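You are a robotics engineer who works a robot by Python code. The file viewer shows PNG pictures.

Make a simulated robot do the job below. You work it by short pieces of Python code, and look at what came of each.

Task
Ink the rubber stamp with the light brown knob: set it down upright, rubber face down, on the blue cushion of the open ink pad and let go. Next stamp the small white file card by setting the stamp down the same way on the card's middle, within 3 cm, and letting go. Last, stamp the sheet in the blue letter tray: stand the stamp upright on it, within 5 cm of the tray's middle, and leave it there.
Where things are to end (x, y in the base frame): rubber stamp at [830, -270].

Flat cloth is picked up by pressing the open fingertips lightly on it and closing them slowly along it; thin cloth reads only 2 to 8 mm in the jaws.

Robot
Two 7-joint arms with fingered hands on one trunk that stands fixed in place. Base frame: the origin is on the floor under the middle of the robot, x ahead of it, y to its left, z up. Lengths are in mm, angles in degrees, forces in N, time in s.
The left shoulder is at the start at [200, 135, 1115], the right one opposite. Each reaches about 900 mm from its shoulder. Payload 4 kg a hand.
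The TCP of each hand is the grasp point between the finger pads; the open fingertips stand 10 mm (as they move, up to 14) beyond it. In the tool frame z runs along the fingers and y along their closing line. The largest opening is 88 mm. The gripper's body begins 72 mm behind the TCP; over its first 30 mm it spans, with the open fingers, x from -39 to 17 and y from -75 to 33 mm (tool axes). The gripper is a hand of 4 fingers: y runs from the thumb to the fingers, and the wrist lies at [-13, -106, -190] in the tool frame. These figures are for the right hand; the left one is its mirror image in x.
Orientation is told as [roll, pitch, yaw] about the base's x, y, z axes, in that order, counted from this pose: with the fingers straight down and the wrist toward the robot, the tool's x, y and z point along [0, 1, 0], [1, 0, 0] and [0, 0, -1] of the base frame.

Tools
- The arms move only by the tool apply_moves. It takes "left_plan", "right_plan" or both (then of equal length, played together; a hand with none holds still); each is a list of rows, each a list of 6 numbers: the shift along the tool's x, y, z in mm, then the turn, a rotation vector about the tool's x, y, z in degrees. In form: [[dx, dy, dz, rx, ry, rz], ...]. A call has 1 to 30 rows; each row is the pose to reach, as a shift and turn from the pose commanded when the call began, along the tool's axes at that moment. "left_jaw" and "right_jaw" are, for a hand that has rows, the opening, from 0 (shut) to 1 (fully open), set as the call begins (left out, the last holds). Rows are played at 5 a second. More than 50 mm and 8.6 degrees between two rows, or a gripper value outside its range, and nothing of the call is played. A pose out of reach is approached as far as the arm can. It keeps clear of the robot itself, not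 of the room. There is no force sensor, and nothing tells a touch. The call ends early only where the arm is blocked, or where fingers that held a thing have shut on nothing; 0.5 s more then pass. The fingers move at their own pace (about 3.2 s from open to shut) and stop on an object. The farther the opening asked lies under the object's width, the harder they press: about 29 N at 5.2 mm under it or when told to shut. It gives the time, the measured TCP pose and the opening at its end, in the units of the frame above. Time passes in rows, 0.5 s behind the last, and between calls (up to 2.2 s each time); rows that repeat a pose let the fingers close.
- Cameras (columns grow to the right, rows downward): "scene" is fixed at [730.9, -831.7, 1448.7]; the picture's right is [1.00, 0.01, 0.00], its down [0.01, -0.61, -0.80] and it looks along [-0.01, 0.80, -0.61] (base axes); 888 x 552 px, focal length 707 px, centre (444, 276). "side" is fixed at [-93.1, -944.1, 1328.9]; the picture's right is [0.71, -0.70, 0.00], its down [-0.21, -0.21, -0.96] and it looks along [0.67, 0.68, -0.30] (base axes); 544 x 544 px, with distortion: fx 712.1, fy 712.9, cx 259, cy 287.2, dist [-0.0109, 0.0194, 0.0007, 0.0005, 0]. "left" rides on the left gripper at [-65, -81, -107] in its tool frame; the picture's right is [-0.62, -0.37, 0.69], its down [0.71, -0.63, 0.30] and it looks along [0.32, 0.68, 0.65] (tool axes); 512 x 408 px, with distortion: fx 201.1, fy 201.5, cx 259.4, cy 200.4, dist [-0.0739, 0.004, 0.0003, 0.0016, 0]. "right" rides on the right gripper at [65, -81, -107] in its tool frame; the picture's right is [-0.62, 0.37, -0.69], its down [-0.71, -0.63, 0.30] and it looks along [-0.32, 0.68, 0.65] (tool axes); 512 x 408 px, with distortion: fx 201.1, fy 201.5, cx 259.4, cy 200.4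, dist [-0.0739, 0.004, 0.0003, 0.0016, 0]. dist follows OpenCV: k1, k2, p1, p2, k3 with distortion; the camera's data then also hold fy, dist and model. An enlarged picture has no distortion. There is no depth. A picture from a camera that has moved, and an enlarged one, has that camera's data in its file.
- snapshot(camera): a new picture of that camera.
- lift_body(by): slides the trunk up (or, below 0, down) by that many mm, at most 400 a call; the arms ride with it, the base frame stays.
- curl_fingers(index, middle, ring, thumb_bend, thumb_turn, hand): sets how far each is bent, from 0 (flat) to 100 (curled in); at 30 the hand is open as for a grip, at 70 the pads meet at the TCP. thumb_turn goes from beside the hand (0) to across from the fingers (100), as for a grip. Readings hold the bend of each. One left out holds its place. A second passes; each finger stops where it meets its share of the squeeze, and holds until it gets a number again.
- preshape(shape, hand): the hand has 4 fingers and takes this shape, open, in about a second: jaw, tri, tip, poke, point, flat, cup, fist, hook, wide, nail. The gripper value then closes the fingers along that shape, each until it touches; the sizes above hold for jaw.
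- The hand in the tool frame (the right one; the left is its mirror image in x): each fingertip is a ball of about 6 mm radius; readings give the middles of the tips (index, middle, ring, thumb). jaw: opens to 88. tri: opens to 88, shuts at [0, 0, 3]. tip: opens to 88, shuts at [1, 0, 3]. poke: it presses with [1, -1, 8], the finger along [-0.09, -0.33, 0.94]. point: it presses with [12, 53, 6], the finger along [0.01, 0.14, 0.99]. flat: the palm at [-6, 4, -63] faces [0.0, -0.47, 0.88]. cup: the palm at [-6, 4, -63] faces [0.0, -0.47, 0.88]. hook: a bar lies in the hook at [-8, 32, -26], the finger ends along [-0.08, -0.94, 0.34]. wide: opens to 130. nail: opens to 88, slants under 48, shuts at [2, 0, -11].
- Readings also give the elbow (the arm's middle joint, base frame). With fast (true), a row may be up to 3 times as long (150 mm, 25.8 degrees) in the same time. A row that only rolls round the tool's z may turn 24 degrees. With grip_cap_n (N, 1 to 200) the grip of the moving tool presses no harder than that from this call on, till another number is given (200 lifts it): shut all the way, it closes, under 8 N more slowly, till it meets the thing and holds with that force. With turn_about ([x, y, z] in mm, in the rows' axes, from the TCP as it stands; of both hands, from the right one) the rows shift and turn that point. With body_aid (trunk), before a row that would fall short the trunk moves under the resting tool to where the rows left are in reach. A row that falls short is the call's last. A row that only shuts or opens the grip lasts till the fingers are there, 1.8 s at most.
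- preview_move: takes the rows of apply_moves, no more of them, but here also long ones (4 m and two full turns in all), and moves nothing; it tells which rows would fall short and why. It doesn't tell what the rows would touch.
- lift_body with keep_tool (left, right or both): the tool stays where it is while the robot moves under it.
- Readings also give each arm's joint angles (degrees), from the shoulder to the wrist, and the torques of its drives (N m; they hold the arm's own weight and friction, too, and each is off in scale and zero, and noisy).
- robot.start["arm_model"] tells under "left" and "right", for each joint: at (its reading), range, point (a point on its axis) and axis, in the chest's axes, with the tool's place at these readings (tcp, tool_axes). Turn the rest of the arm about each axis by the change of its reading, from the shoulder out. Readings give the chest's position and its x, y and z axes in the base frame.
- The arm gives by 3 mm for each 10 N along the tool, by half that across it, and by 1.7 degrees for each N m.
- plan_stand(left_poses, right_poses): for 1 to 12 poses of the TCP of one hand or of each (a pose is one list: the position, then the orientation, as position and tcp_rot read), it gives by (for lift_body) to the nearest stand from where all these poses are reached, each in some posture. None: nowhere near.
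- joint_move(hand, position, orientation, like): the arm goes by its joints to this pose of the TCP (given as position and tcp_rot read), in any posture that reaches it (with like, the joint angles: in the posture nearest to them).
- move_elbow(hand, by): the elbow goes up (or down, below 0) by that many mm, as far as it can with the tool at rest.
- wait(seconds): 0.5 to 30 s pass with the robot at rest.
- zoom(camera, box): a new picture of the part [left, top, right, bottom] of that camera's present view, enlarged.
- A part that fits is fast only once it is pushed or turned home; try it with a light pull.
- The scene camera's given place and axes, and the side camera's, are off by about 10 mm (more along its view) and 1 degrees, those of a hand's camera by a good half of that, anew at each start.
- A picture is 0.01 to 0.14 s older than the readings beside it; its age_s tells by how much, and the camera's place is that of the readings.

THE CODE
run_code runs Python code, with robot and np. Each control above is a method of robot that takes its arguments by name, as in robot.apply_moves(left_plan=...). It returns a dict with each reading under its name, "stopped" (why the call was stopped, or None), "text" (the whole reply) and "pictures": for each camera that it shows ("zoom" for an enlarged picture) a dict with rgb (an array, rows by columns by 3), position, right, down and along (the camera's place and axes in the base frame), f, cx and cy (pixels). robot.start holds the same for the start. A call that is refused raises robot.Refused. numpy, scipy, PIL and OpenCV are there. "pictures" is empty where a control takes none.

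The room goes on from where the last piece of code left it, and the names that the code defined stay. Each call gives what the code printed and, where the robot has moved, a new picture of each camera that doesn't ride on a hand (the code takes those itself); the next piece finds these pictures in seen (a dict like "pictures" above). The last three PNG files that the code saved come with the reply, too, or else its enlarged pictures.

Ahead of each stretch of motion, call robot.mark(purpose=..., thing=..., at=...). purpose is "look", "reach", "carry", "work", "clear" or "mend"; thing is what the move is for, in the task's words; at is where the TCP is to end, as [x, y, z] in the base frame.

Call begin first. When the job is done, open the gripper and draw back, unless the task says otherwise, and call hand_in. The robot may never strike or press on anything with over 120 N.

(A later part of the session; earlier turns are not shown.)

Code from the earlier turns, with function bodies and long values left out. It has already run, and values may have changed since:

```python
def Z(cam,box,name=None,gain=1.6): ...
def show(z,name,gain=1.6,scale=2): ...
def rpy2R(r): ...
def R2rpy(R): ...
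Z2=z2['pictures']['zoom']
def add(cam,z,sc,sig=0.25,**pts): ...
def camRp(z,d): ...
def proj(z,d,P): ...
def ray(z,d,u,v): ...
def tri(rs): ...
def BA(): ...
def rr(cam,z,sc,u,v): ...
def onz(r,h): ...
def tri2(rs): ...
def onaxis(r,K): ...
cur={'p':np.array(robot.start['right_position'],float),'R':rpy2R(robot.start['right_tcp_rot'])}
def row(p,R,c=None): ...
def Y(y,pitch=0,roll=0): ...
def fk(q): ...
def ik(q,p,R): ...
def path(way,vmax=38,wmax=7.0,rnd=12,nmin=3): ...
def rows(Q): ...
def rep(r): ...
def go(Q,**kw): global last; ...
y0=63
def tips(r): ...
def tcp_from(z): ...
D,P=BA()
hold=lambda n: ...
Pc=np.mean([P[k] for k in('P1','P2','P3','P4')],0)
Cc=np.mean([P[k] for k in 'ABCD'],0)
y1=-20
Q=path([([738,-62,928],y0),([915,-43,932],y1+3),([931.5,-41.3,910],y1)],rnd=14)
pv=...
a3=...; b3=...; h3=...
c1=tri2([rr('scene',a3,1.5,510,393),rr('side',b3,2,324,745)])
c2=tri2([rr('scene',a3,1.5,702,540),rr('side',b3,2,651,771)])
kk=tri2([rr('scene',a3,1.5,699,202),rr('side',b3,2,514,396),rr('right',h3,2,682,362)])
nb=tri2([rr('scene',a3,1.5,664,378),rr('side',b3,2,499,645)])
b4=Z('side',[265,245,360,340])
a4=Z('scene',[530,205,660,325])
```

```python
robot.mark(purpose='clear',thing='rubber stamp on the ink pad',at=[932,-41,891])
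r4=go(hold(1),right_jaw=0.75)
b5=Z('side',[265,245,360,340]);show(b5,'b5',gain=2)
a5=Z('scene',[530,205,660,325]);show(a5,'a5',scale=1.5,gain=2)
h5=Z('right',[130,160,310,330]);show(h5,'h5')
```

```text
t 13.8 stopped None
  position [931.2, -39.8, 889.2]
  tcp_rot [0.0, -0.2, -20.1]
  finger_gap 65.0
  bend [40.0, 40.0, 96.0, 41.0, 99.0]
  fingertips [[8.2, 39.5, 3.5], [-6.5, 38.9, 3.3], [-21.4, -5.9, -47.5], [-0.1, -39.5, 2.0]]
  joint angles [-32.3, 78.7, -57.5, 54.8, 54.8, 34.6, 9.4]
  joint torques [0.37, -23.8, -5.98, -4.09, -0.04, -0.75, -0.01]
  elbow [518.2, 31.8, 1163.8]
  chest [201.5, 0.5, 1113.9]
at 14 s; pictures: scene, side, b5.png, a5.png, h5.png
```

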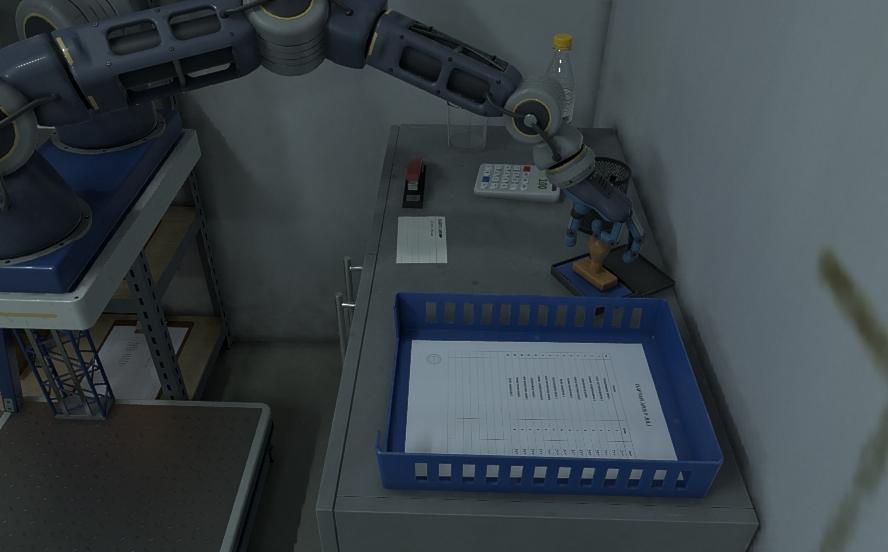

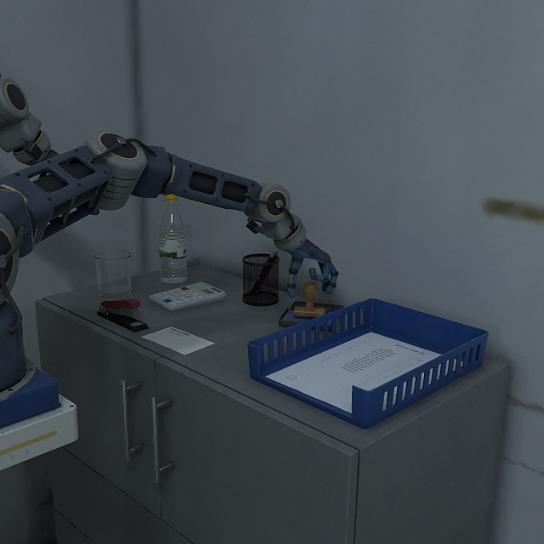

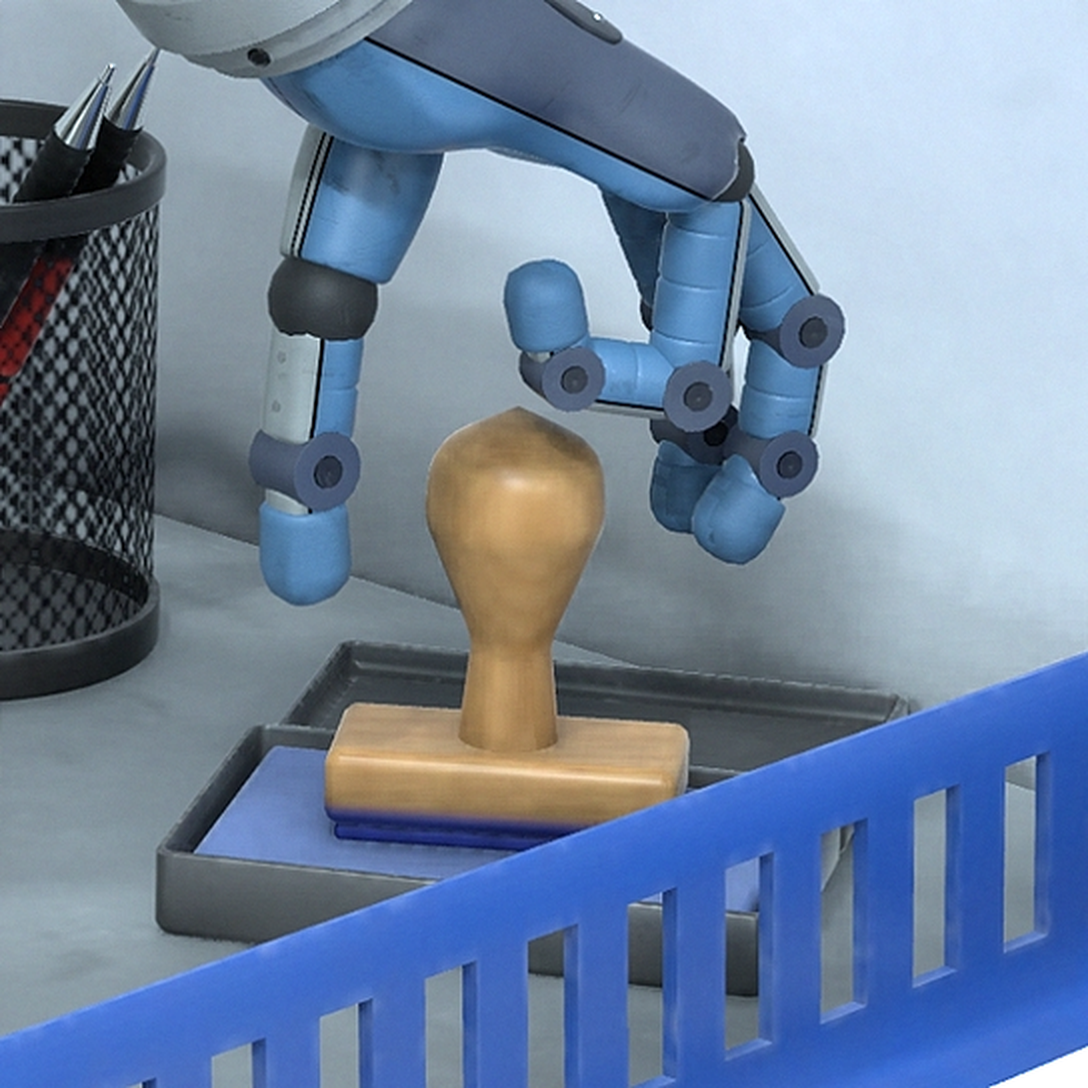

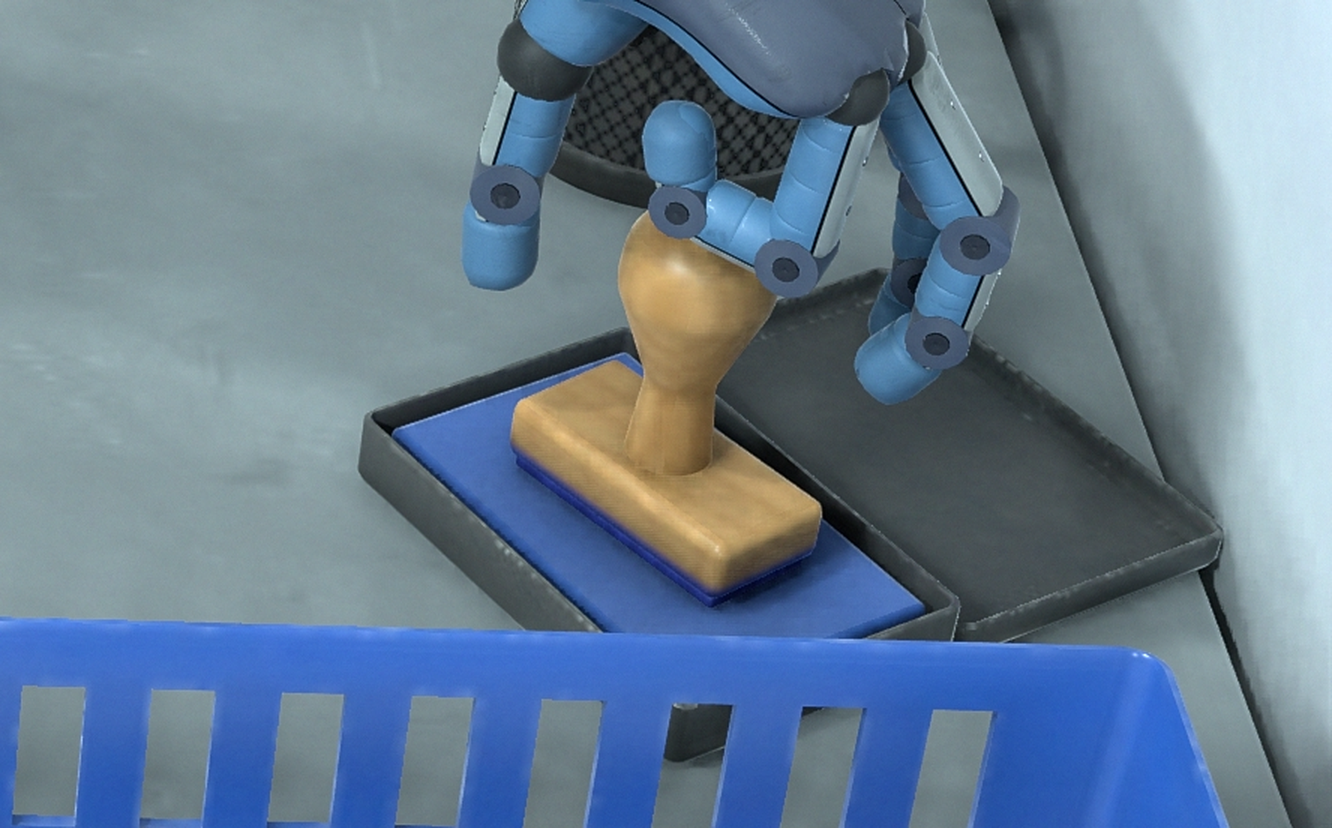

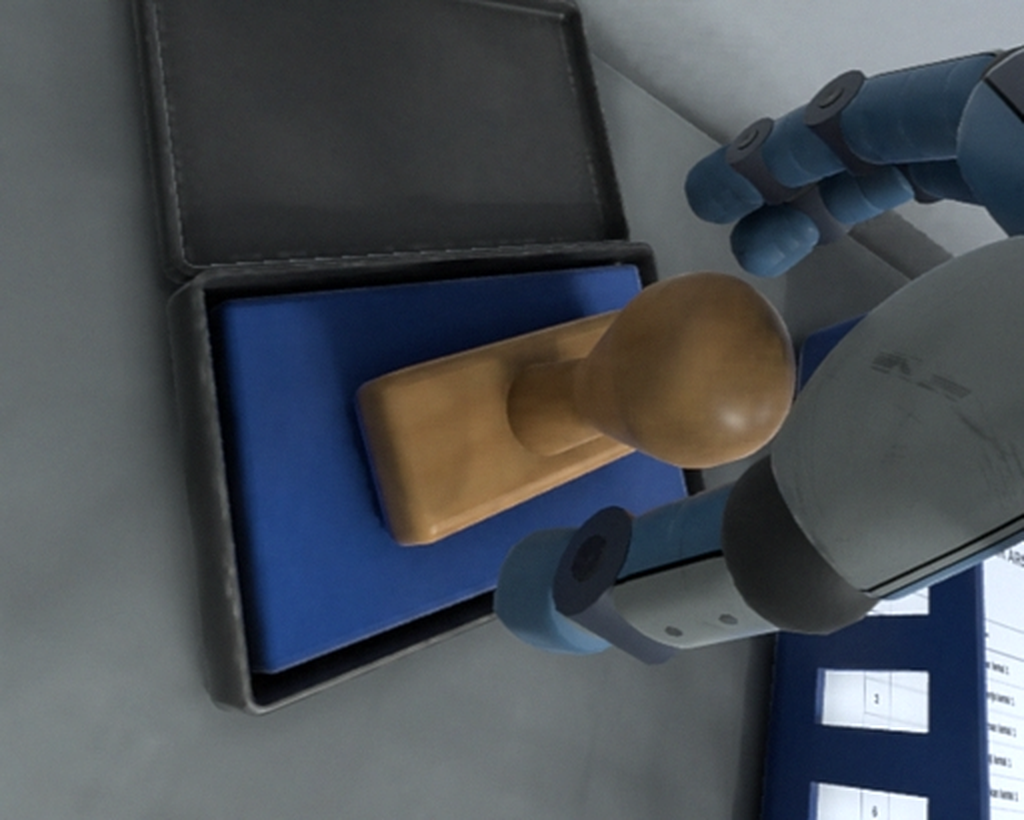

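```python
kk=tri2([rr('scene',a5,1.5,699,279),rr('side',b5,2,516,493),rr('right',h5,2,694,370)]);print(kk, tcp_from(h5))
print('thumb',tri2([rr('scene',a5,1.5,499,257),rr('side',b5,2,304,566)]),'middle',tri2([rr('scene',a5,1.5,888,371),rr('side',b5,2,731,527)]));print(tips(r4).round(1))
y2=39
sv=dict(cur)
cur['p']=np.array([933.3,-41.5,894.5])
Q=path([([930,-41,928],y1),([700,66,922],y2),([682.5,70.5,896],y2)],rnd=14)
cur.update(sv)
pv=robot.preview_move(right_plan=rows(Q)+[row(p,Y(y)) for p,y in [([682,71,878],y2),([700,40,980],y2),([830,-270,980],36),([830,-270,884],36),([830,-270,1000],36)]])
print(len(Q),pv['text'].split('\n')[0]);print(Q.round(0))
```

```text
(array([930.8, -41.5, 895.2]), [0.9, 1.2, 0.5]) (array([931.56012832, -40.68112533, 890.39724517]), array([ -0.0354339 ,  -0.07795333, -19.99396673]))
thumb (array([894.1, -25.2, 887.2]), [0.1, 0.1]) middle (array([966.2, -60.9, 886.8]), [0.1, 0.1])
[[971.1 -45.7 885.8]
 [965.5 -59.3 886. ]
 [918.1 -57.8 936.7]
 [894.1 -26.3 887.1]]
13 every row is in reach
[[932. -41. 902.   0.   0. -20.]
 [928. -40. 921.   0.   0. -19.]
 [908. -31. 927.   0.   0. -14.]
 [882. -19. 927.   0.   0.  -8.]
 [855.  -6. 926.   0.   0.  -1.]
 [829.   6. 925.   0.   0.   6.]
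 [803.  18. 925.   0.   0.  13.]
 [776.  31. 924.   0.   0.  19.]
 [750.  43. 923.   0.   0.  26.]
 [723.  55. 923.   0.   0.  33.]
 [701.  65. 917.   0.   0.  38.]
 [687.  69. 903.   0.   0.  39.]
 [682.  70. 896.   0.   0.  39.]]
at 14 s; pictures: scene, side
```

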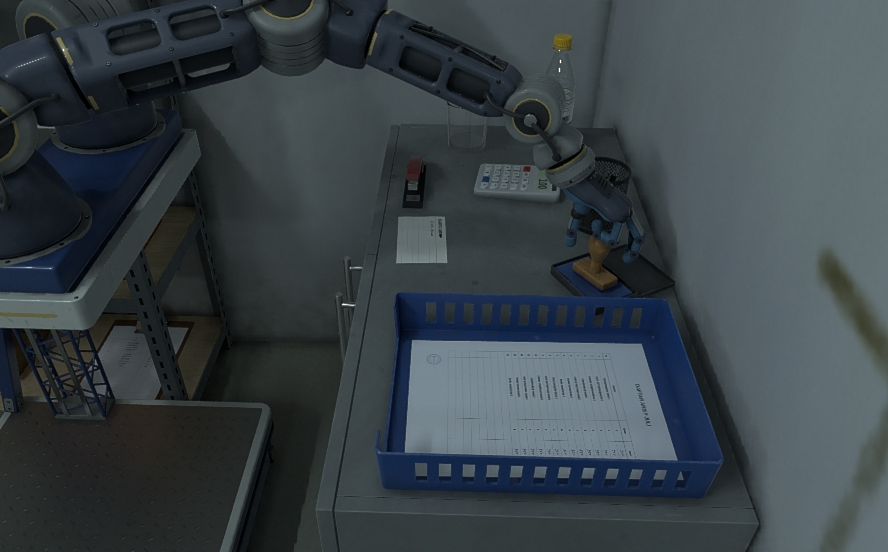

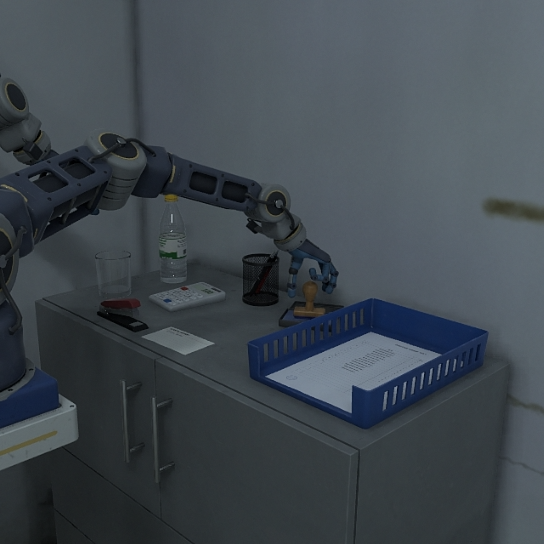

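```python
robot.mark(purpose='reach',thing='rubber stamp on the ink pad',at=[932,-42,894])
go(path([([933.8,-42.4,894.2],y1)],nmin=3))
r5=go(hold(1),right_jaw=0.0,grip_cap_n=12)
b6=Z('side',[265,245,360,340]);show(b6,'b6',gain=2)
a6=Z('scene',[530,205,660,325]);show(a6,'a6',scale=1.5,gain=2)
Q=path([([932,-42,926],y1),([868,-22,928],12),([700,64,922],y2),([682.5,70.5,896],y2)],rnd=14)
pv=robot.preview_move(right_plan=rows(Q)+[row(p,Y(y)) for p,y in [([682,71,878],y2),([700,40,980],y2),([830,-270,980],36),([830,-270,884],36),([830,-270,1000],36)]])
print(len(Q),pv['text'].split('\n')[0]);print(Q.round(0))
```

```text
t 14.9 stopped None
  position [933.2, -41.0, 895.9]
  tcp_rot [0.0, -0.2, -20.1]
  finger_gap 64.9
  bend [40.0, 40.0, 95.0, 40.0, 99.0]
  fingertips [[8.2, 39.5, 3.5], [-6.5, 38.9, 3.3], [-20.8, -6.1, -46.3], [-0.1, -39.5, 2.0]]
  joint angles [-32.1, 78.3, -57.7, 54.7, 54.5, 35.0, 9.4]
  joint torques [-0.18, -23.83, -5.63, -3.93, 0.02, -0.9, -0.06]
  elbow [518.7, 28.8, 1169.3]
  chest [201.5, 0.5, 1113.9]
t 17.2 stopped None
  position [933.2, -40.7, 895.5]
  tcp_rot [0.0, -0.2, -20.1]
  finger_gap 23.9
  bend [61.0, 61.0, 98.0, 57.0, 100.0]
  fingertips [[8.3, 15.9, 2.7], [-8.5, 17.3, 2.9], [-21.1, -6.0, -49.6], [0.0, -20.2, 1.7]]
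  joint angles [-32.1, 78.3, -57.6, 54.7, 54.6, 35.0, 9.3]
  joint torques [0.45, -23.6, -6.17, -4.26, -0.06, -0.88, 0.0]
  elbow [518.7, 28.8, 1169.3]
  chest [201.5, 0.5, 1113.9]
14 every row is in reach
[[933. -42. 902.   0.   0. -20.]
 [930. -41. 920.   0.   0. -19.]
 [920. -38. 926.   0.   0. -14.]
 [906. -34. 927.   0.   0.  -7.]
 [893. -30. 927.   0.   0.  -0.]
 [879. -25. 928.   0.   0.   7.]
 [860. -18. 928.   0.   0.  13.]
 [828.  -2. 927.   0.   0.  18.]
 [795.  15. 925.   0.   0.  24.]
 [762.  32. 924.   0.   0.  29.]
 [729.  49. 923.   0.   0.  34.]
 [701.  63. 917.   0.   0.  38.]
 [687.  69. 903.   0.   0.  39.]
 [682.  70. 896.   0.   0.  39.]]
at 17 s; pictures: scene, side, b6.png, a6.png
```

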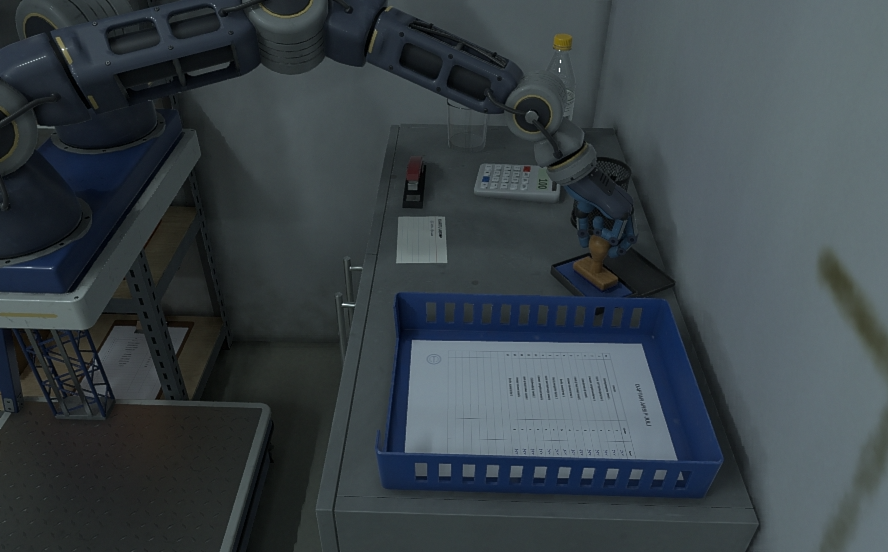

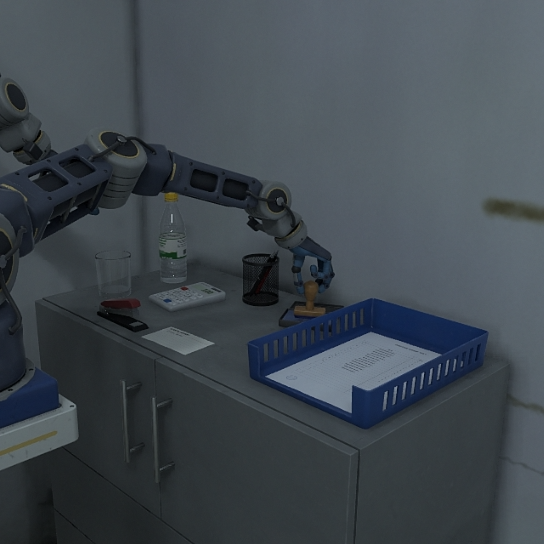

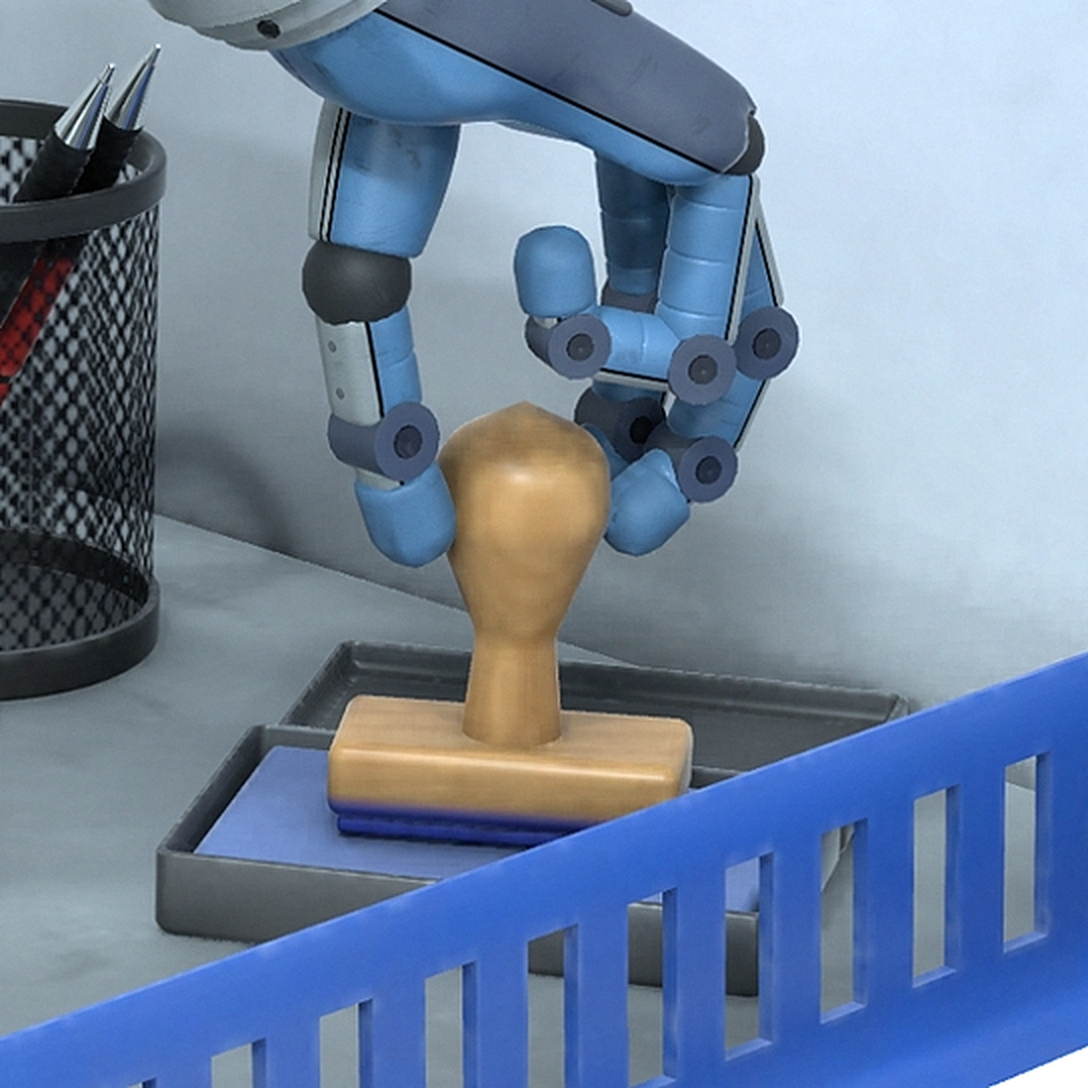

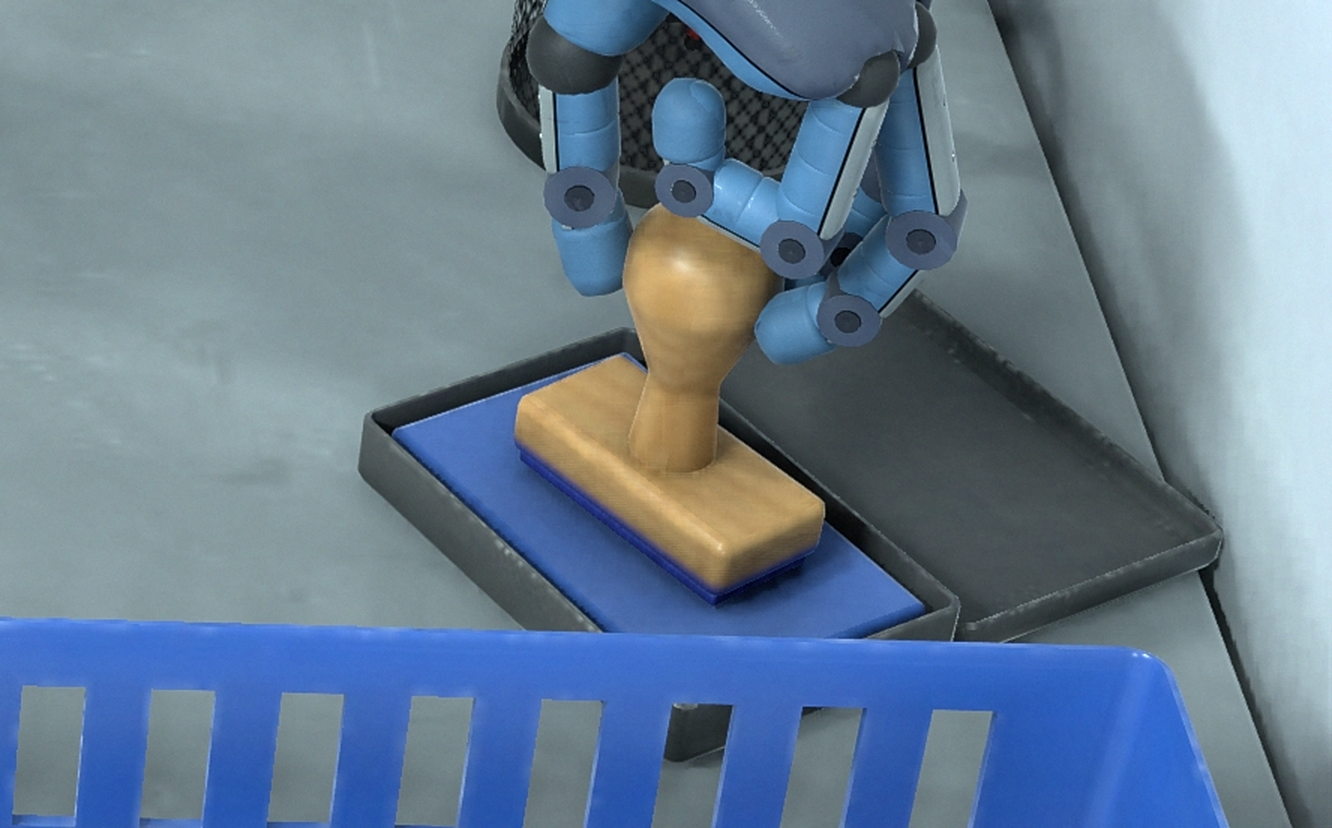

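```python
robot.mark(purpose='carry',thing='rubber stamp onto the middle of the white file card',at=[682,71,880])
r6=go(Q)
a7=Z('scene',[370,175,480,275]);show(a7,'a7',scale=1.5,gain=1.4)
b7=Z('side',[130,265,225,360]);show(b7,'b7',gain=1.5)
h7=Z('right',[110,160,310,330]);show(h7,'h7',gain=1.2)
```

```text
t 20.4 stopped None
  position [681.5, 72.3, 897.4]
  tcp_rot [0.1, 0.1, 38.8]
  finger_gap 23.1
  bend [61.0, 61.0, 100.0, 56.0, 100.0]
  fingertips [[7.5, 15.4, 2.8], [-7.2, 17.0, 3.3], [-21.3, -3.5, -54.5], [0.9, -20.3, 1.9]]
  joint angles [-25.0, 40.7, -8.9, 115.4, 123.6, 20.6, -138.6]
  joint torques [-0.19, -17.32, -1.12, -4.37, 0.11, 0.54, -0.06]
  elbow [440.0, -28.9, 1363.2]
  chest [201.3, 0.4, 1114.3]
at 20 s; pictures: scene, side, a7.png, b7.png, h7.png
```

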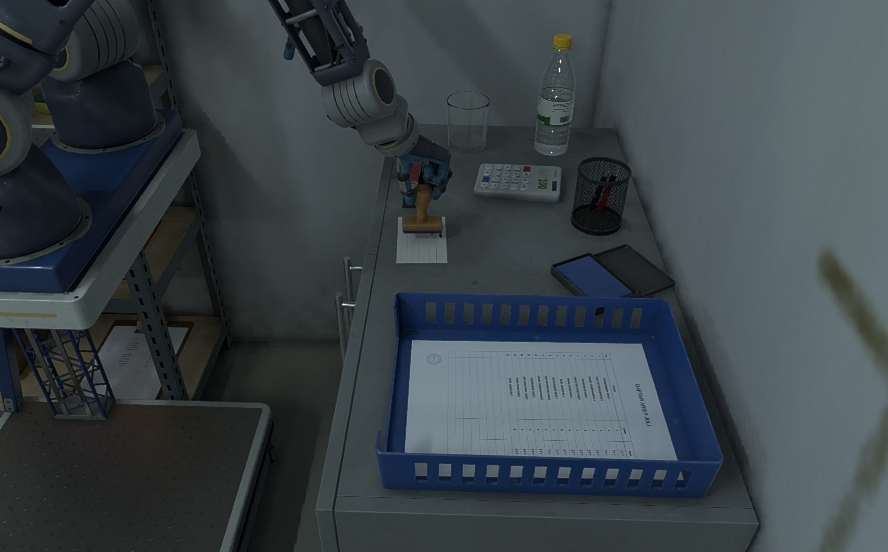

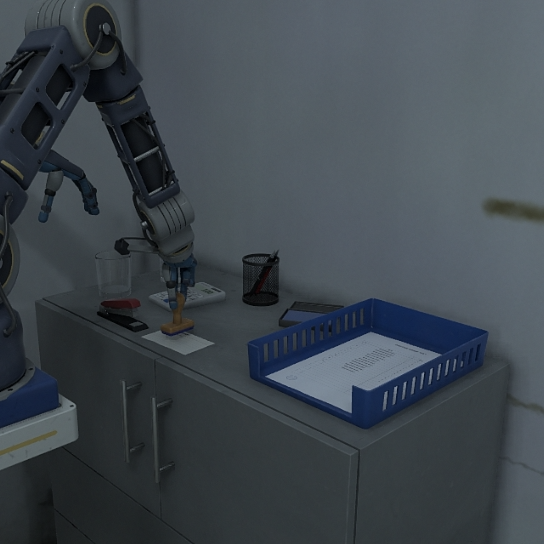

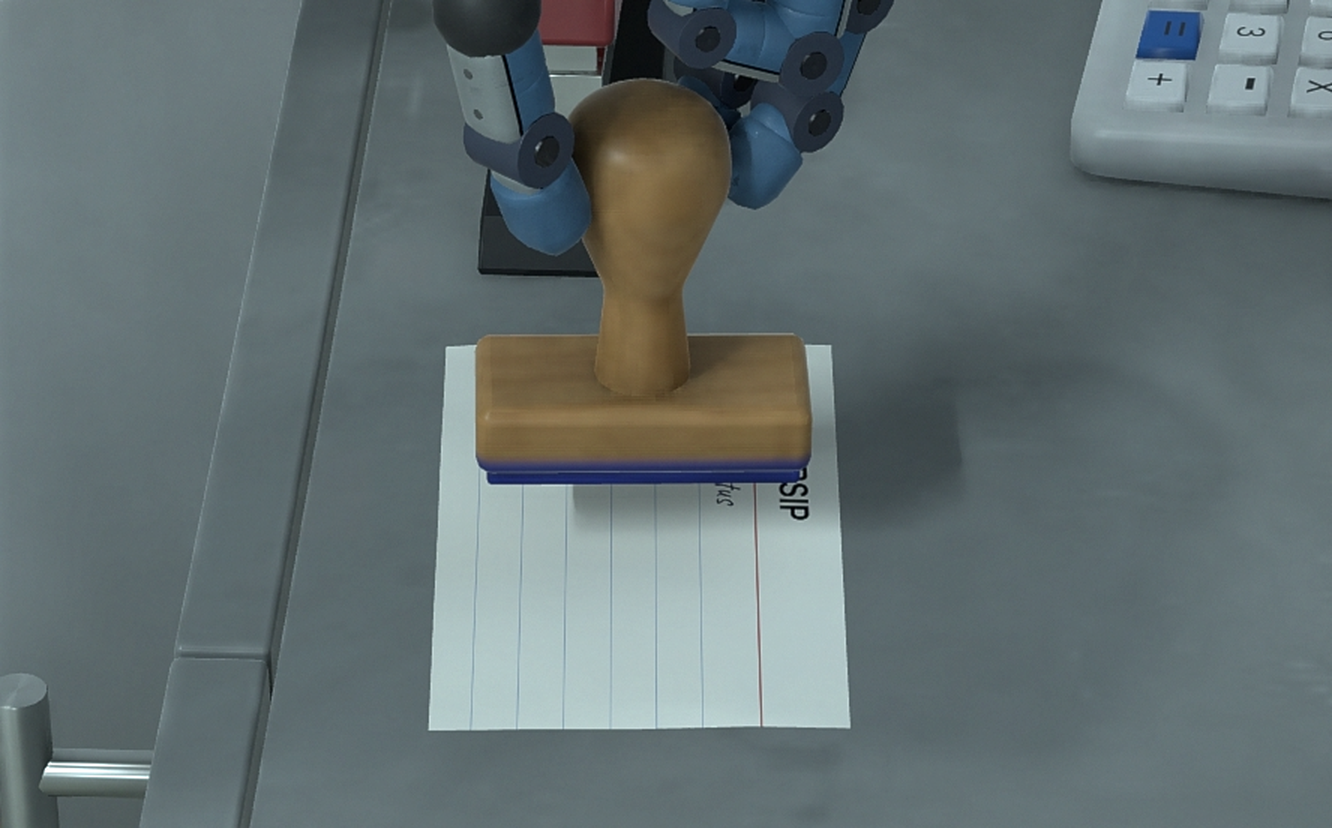

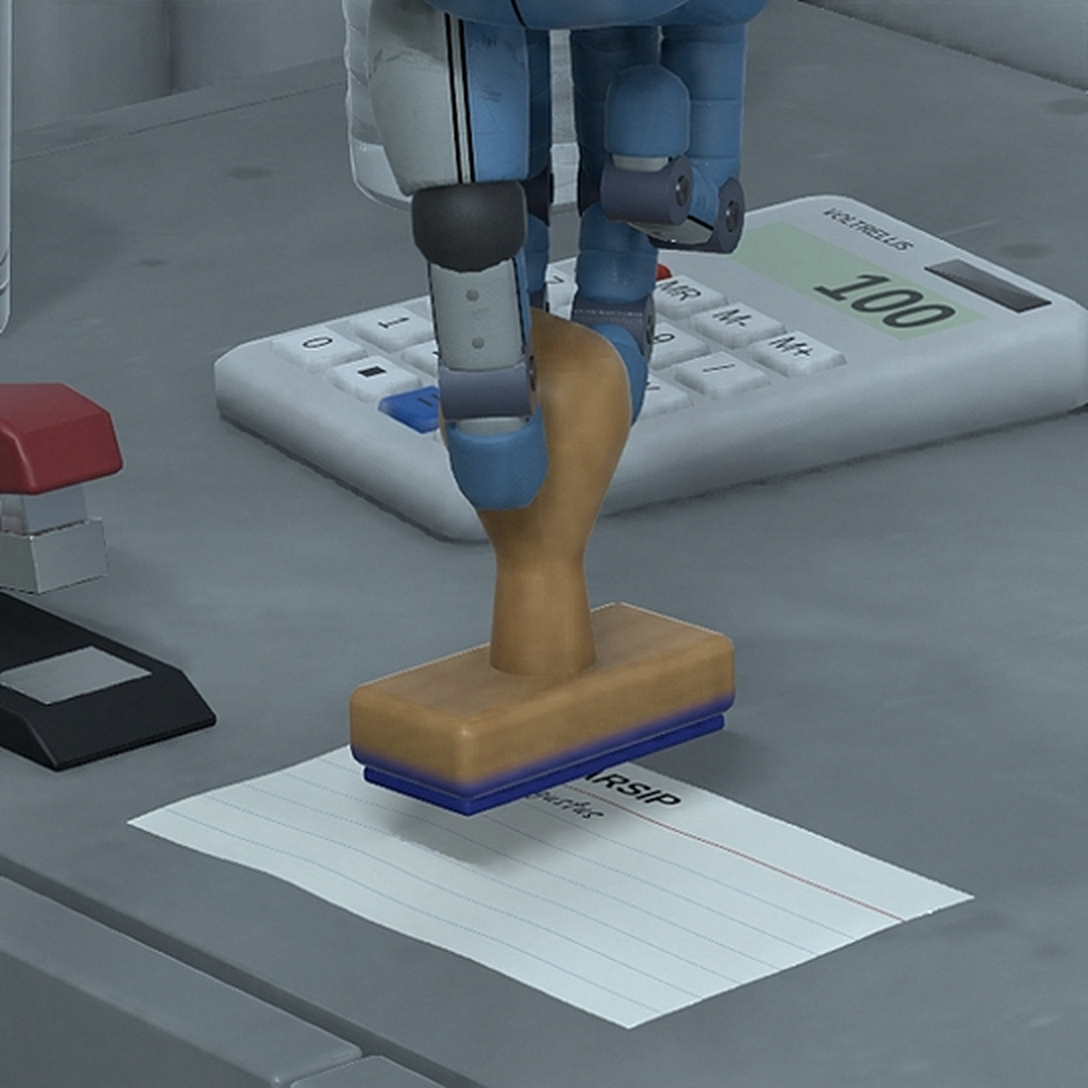

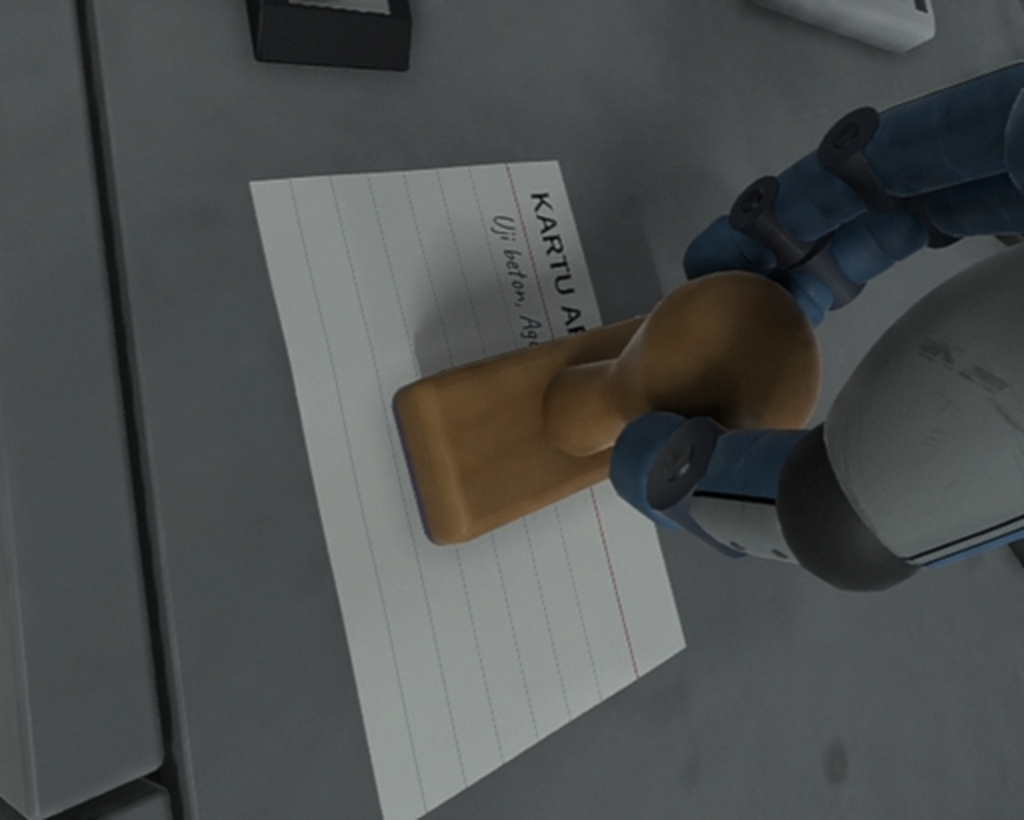

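```python
c1=tri([rr('scene',a7,1.5,487,484),rr('side',b7,2,467,816)]);c2=tri([rr('scene',a7,1.5,799,483),rr('side',b7,2,724,727)])
e=(c2-c1)/np.linalg.norm(c2-c1);cen=(c1+c2)/2+12.5*np.array([-e[1],e[0],0])
cz=np.mean([tri([rr('scene',a7,1.5,*a),rr('side',b7,2,*b)])[2] for a,b in [((428,730),(629,1028)),((851,728),(975,897)),((445,346),(126,822))]])
print(c1.round(1),c2.round(1),cen.round(1),Cc.round(1),cz)
gap=cen[2]-cz;print('gap',gap)
if 13<gap<20 and np.linalg.norm((cen-Cc)[:2])<6:
    tgt=cur['p']+np.r_[(Cc-cen)[:2],-gap-1.5]
    print(tgt)
    r7=go(path([(tgt,y2)],vmax=8,nmin=4))
    a8=Z('scene',[370,175,480,275]);show(a8,'a8',scale=1.5,gain=1.4)
    b8=Z('side',[130,265,225,360]);show(b8,'b8',gain=1.5)
```

```text
[653.7  56.2 840.1] [711.3  60.8 839. ] [681.5  71.  839.5] [681.3  71.3 820.5] 820.6251368513066
gap 18.914836679196583
[682.27858769  70.81221046 875.58516332]
t 21.5 stopped None
  position [681.5, 70.5, 879.5]
  tcp_rot [0.1, 0.1, 38.8]
  finger_gap 23.1
  bend [63.0, 62.0, 100.0, 57.0, 100.0]
  fingertips [[7.1, 14.4, 3.2], [-6.6, 15.9, 2.7], [-21.3, -3.5, -54.5], [0.9, -20.3, 1.9]]
  joint angles [-26.9, 43.7, -11.5, 115.2, 127.3, 23.5, -141.4]
  joint torques [0.09, -16.47, -1.24, -3.3, 0.04, 0.32, -0.07]
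  elbow [448.9, -17.2, 1349.8]
  chest [202.9, -0.3, 1114.4]
at 22 s; pictures: scene, side, a8.png, b8.png
```

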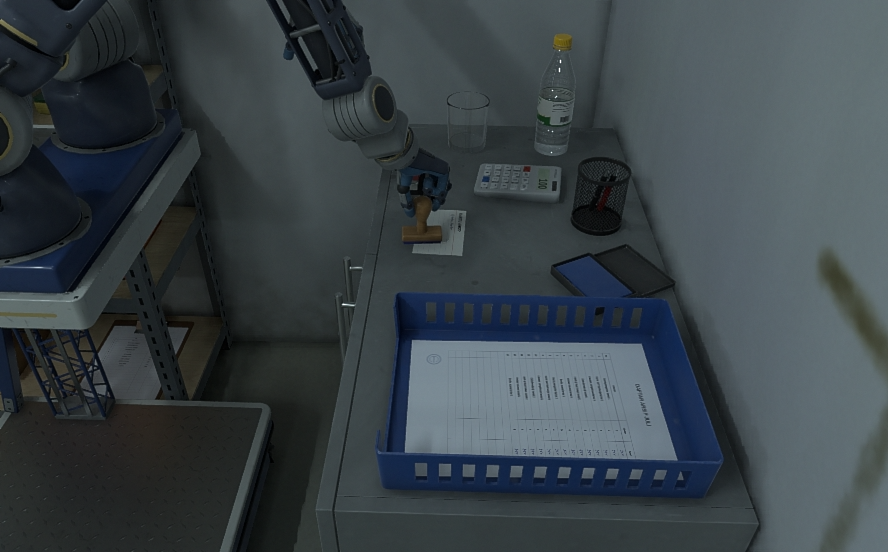

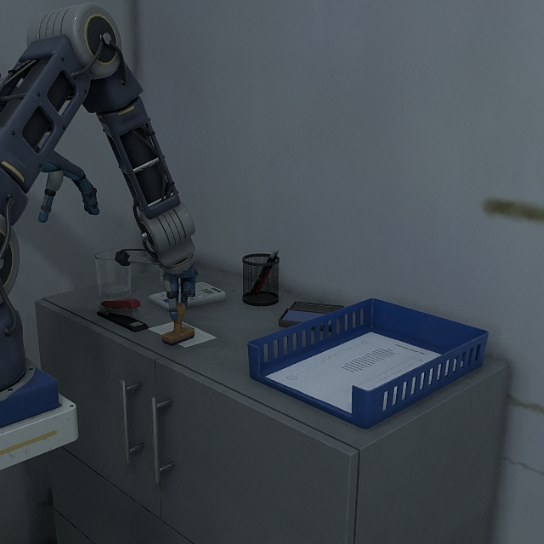

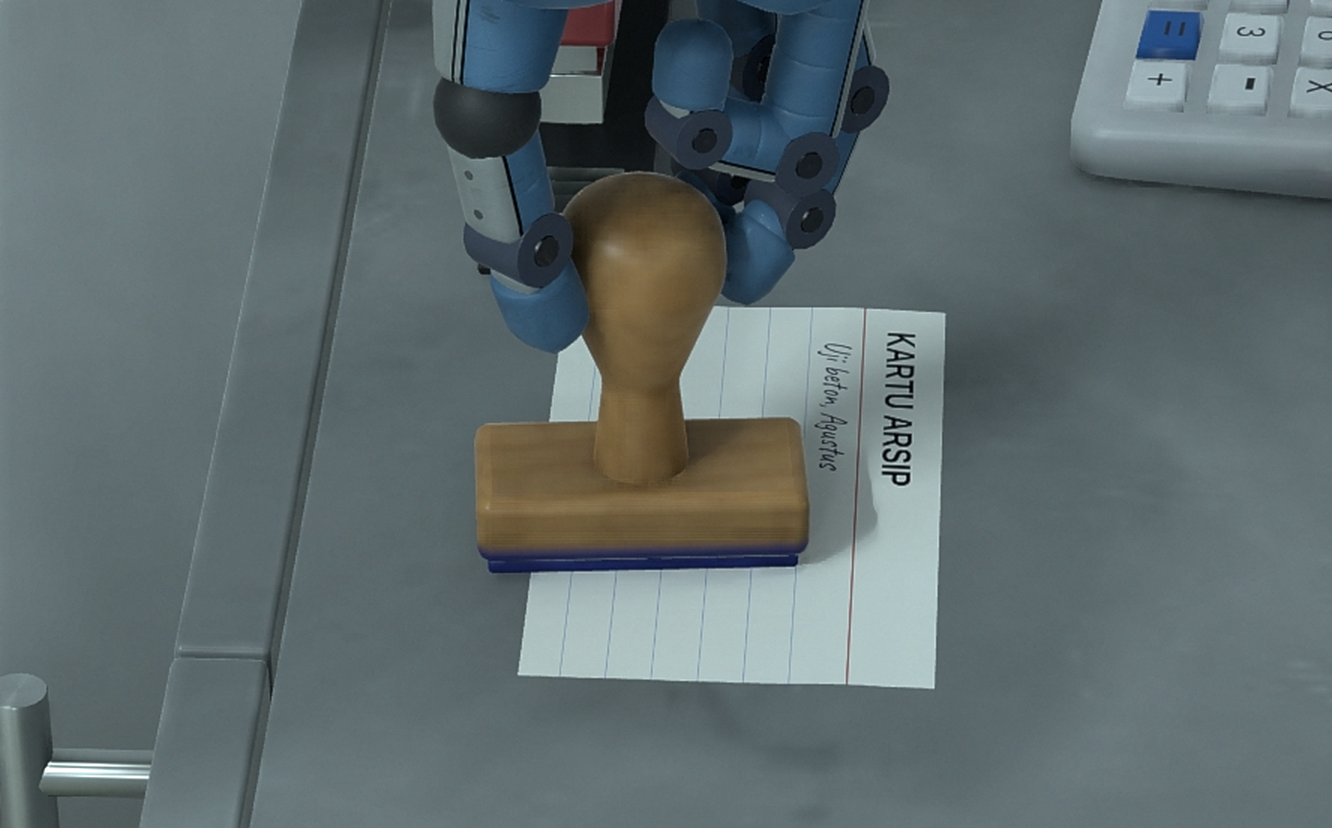

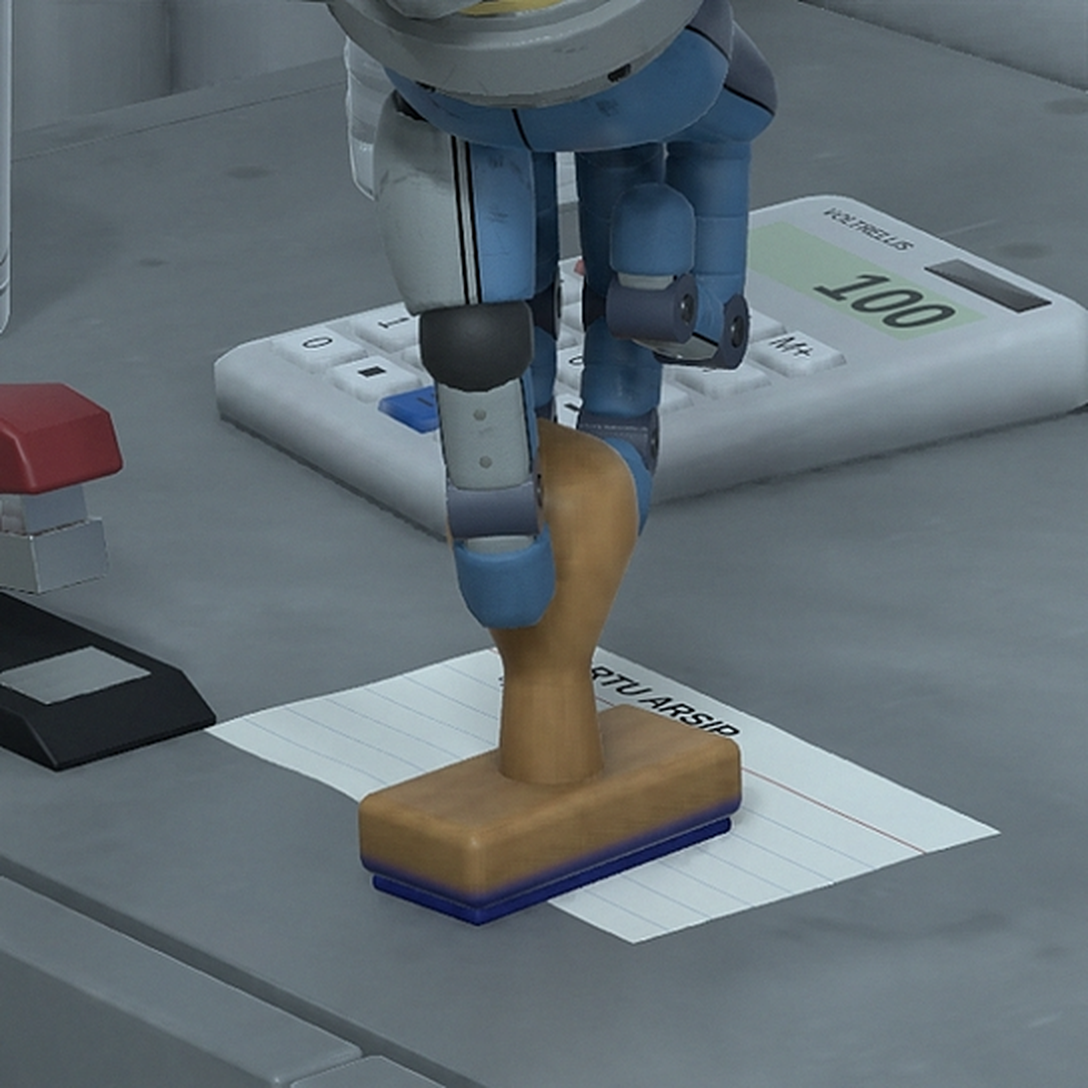

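```python
robot.mark(purpose='mend',thing='rubber stamp off the sliding file card',at=[682,71,893])
r8=go(path([(cur['p']+[0,0,17],y2)],vmax=12,nmin=2))
a9=Z('scene',[380,165,520,275]);show(a9,'a9',scale=1.5,gain=1.4)
b9=Z('side',[130,265,240,365]);show(b9,'b9',gain=1.5)
h9=Z('right',[110,120,330,330]);show(h9,'h9',gain=1.2)
```

```text
t 22.9 stopped None
  position [681.3, 71.4, 894.0]
  tcp_rot [0.1, 0.2, 38.8]
  finger_gap 23.5
  bend [63.0, 61.0, 100.0, 59.0, 100.0]
  fingertips [[7.1, 14.4, 3.2], [-6.6, 15.9, 2.7], [-21.3, -3.5, -54.5], [-1.3, -19.4, 1.5]]
  joint angles [-25.9, 41.3, -10.1, 115.4, 124.0, 21.5, -138.7]
  joint torques [1.01, -17.61, -0.69, -4.58, -0.01, 0.39, 0.04]
  elbow [443.2, -23.3, 1363.6]
  chest [203.0, -0.3, 1114.2]
at 23 s; pictures: scene, side, a9.png, b9.png, h9.png
```

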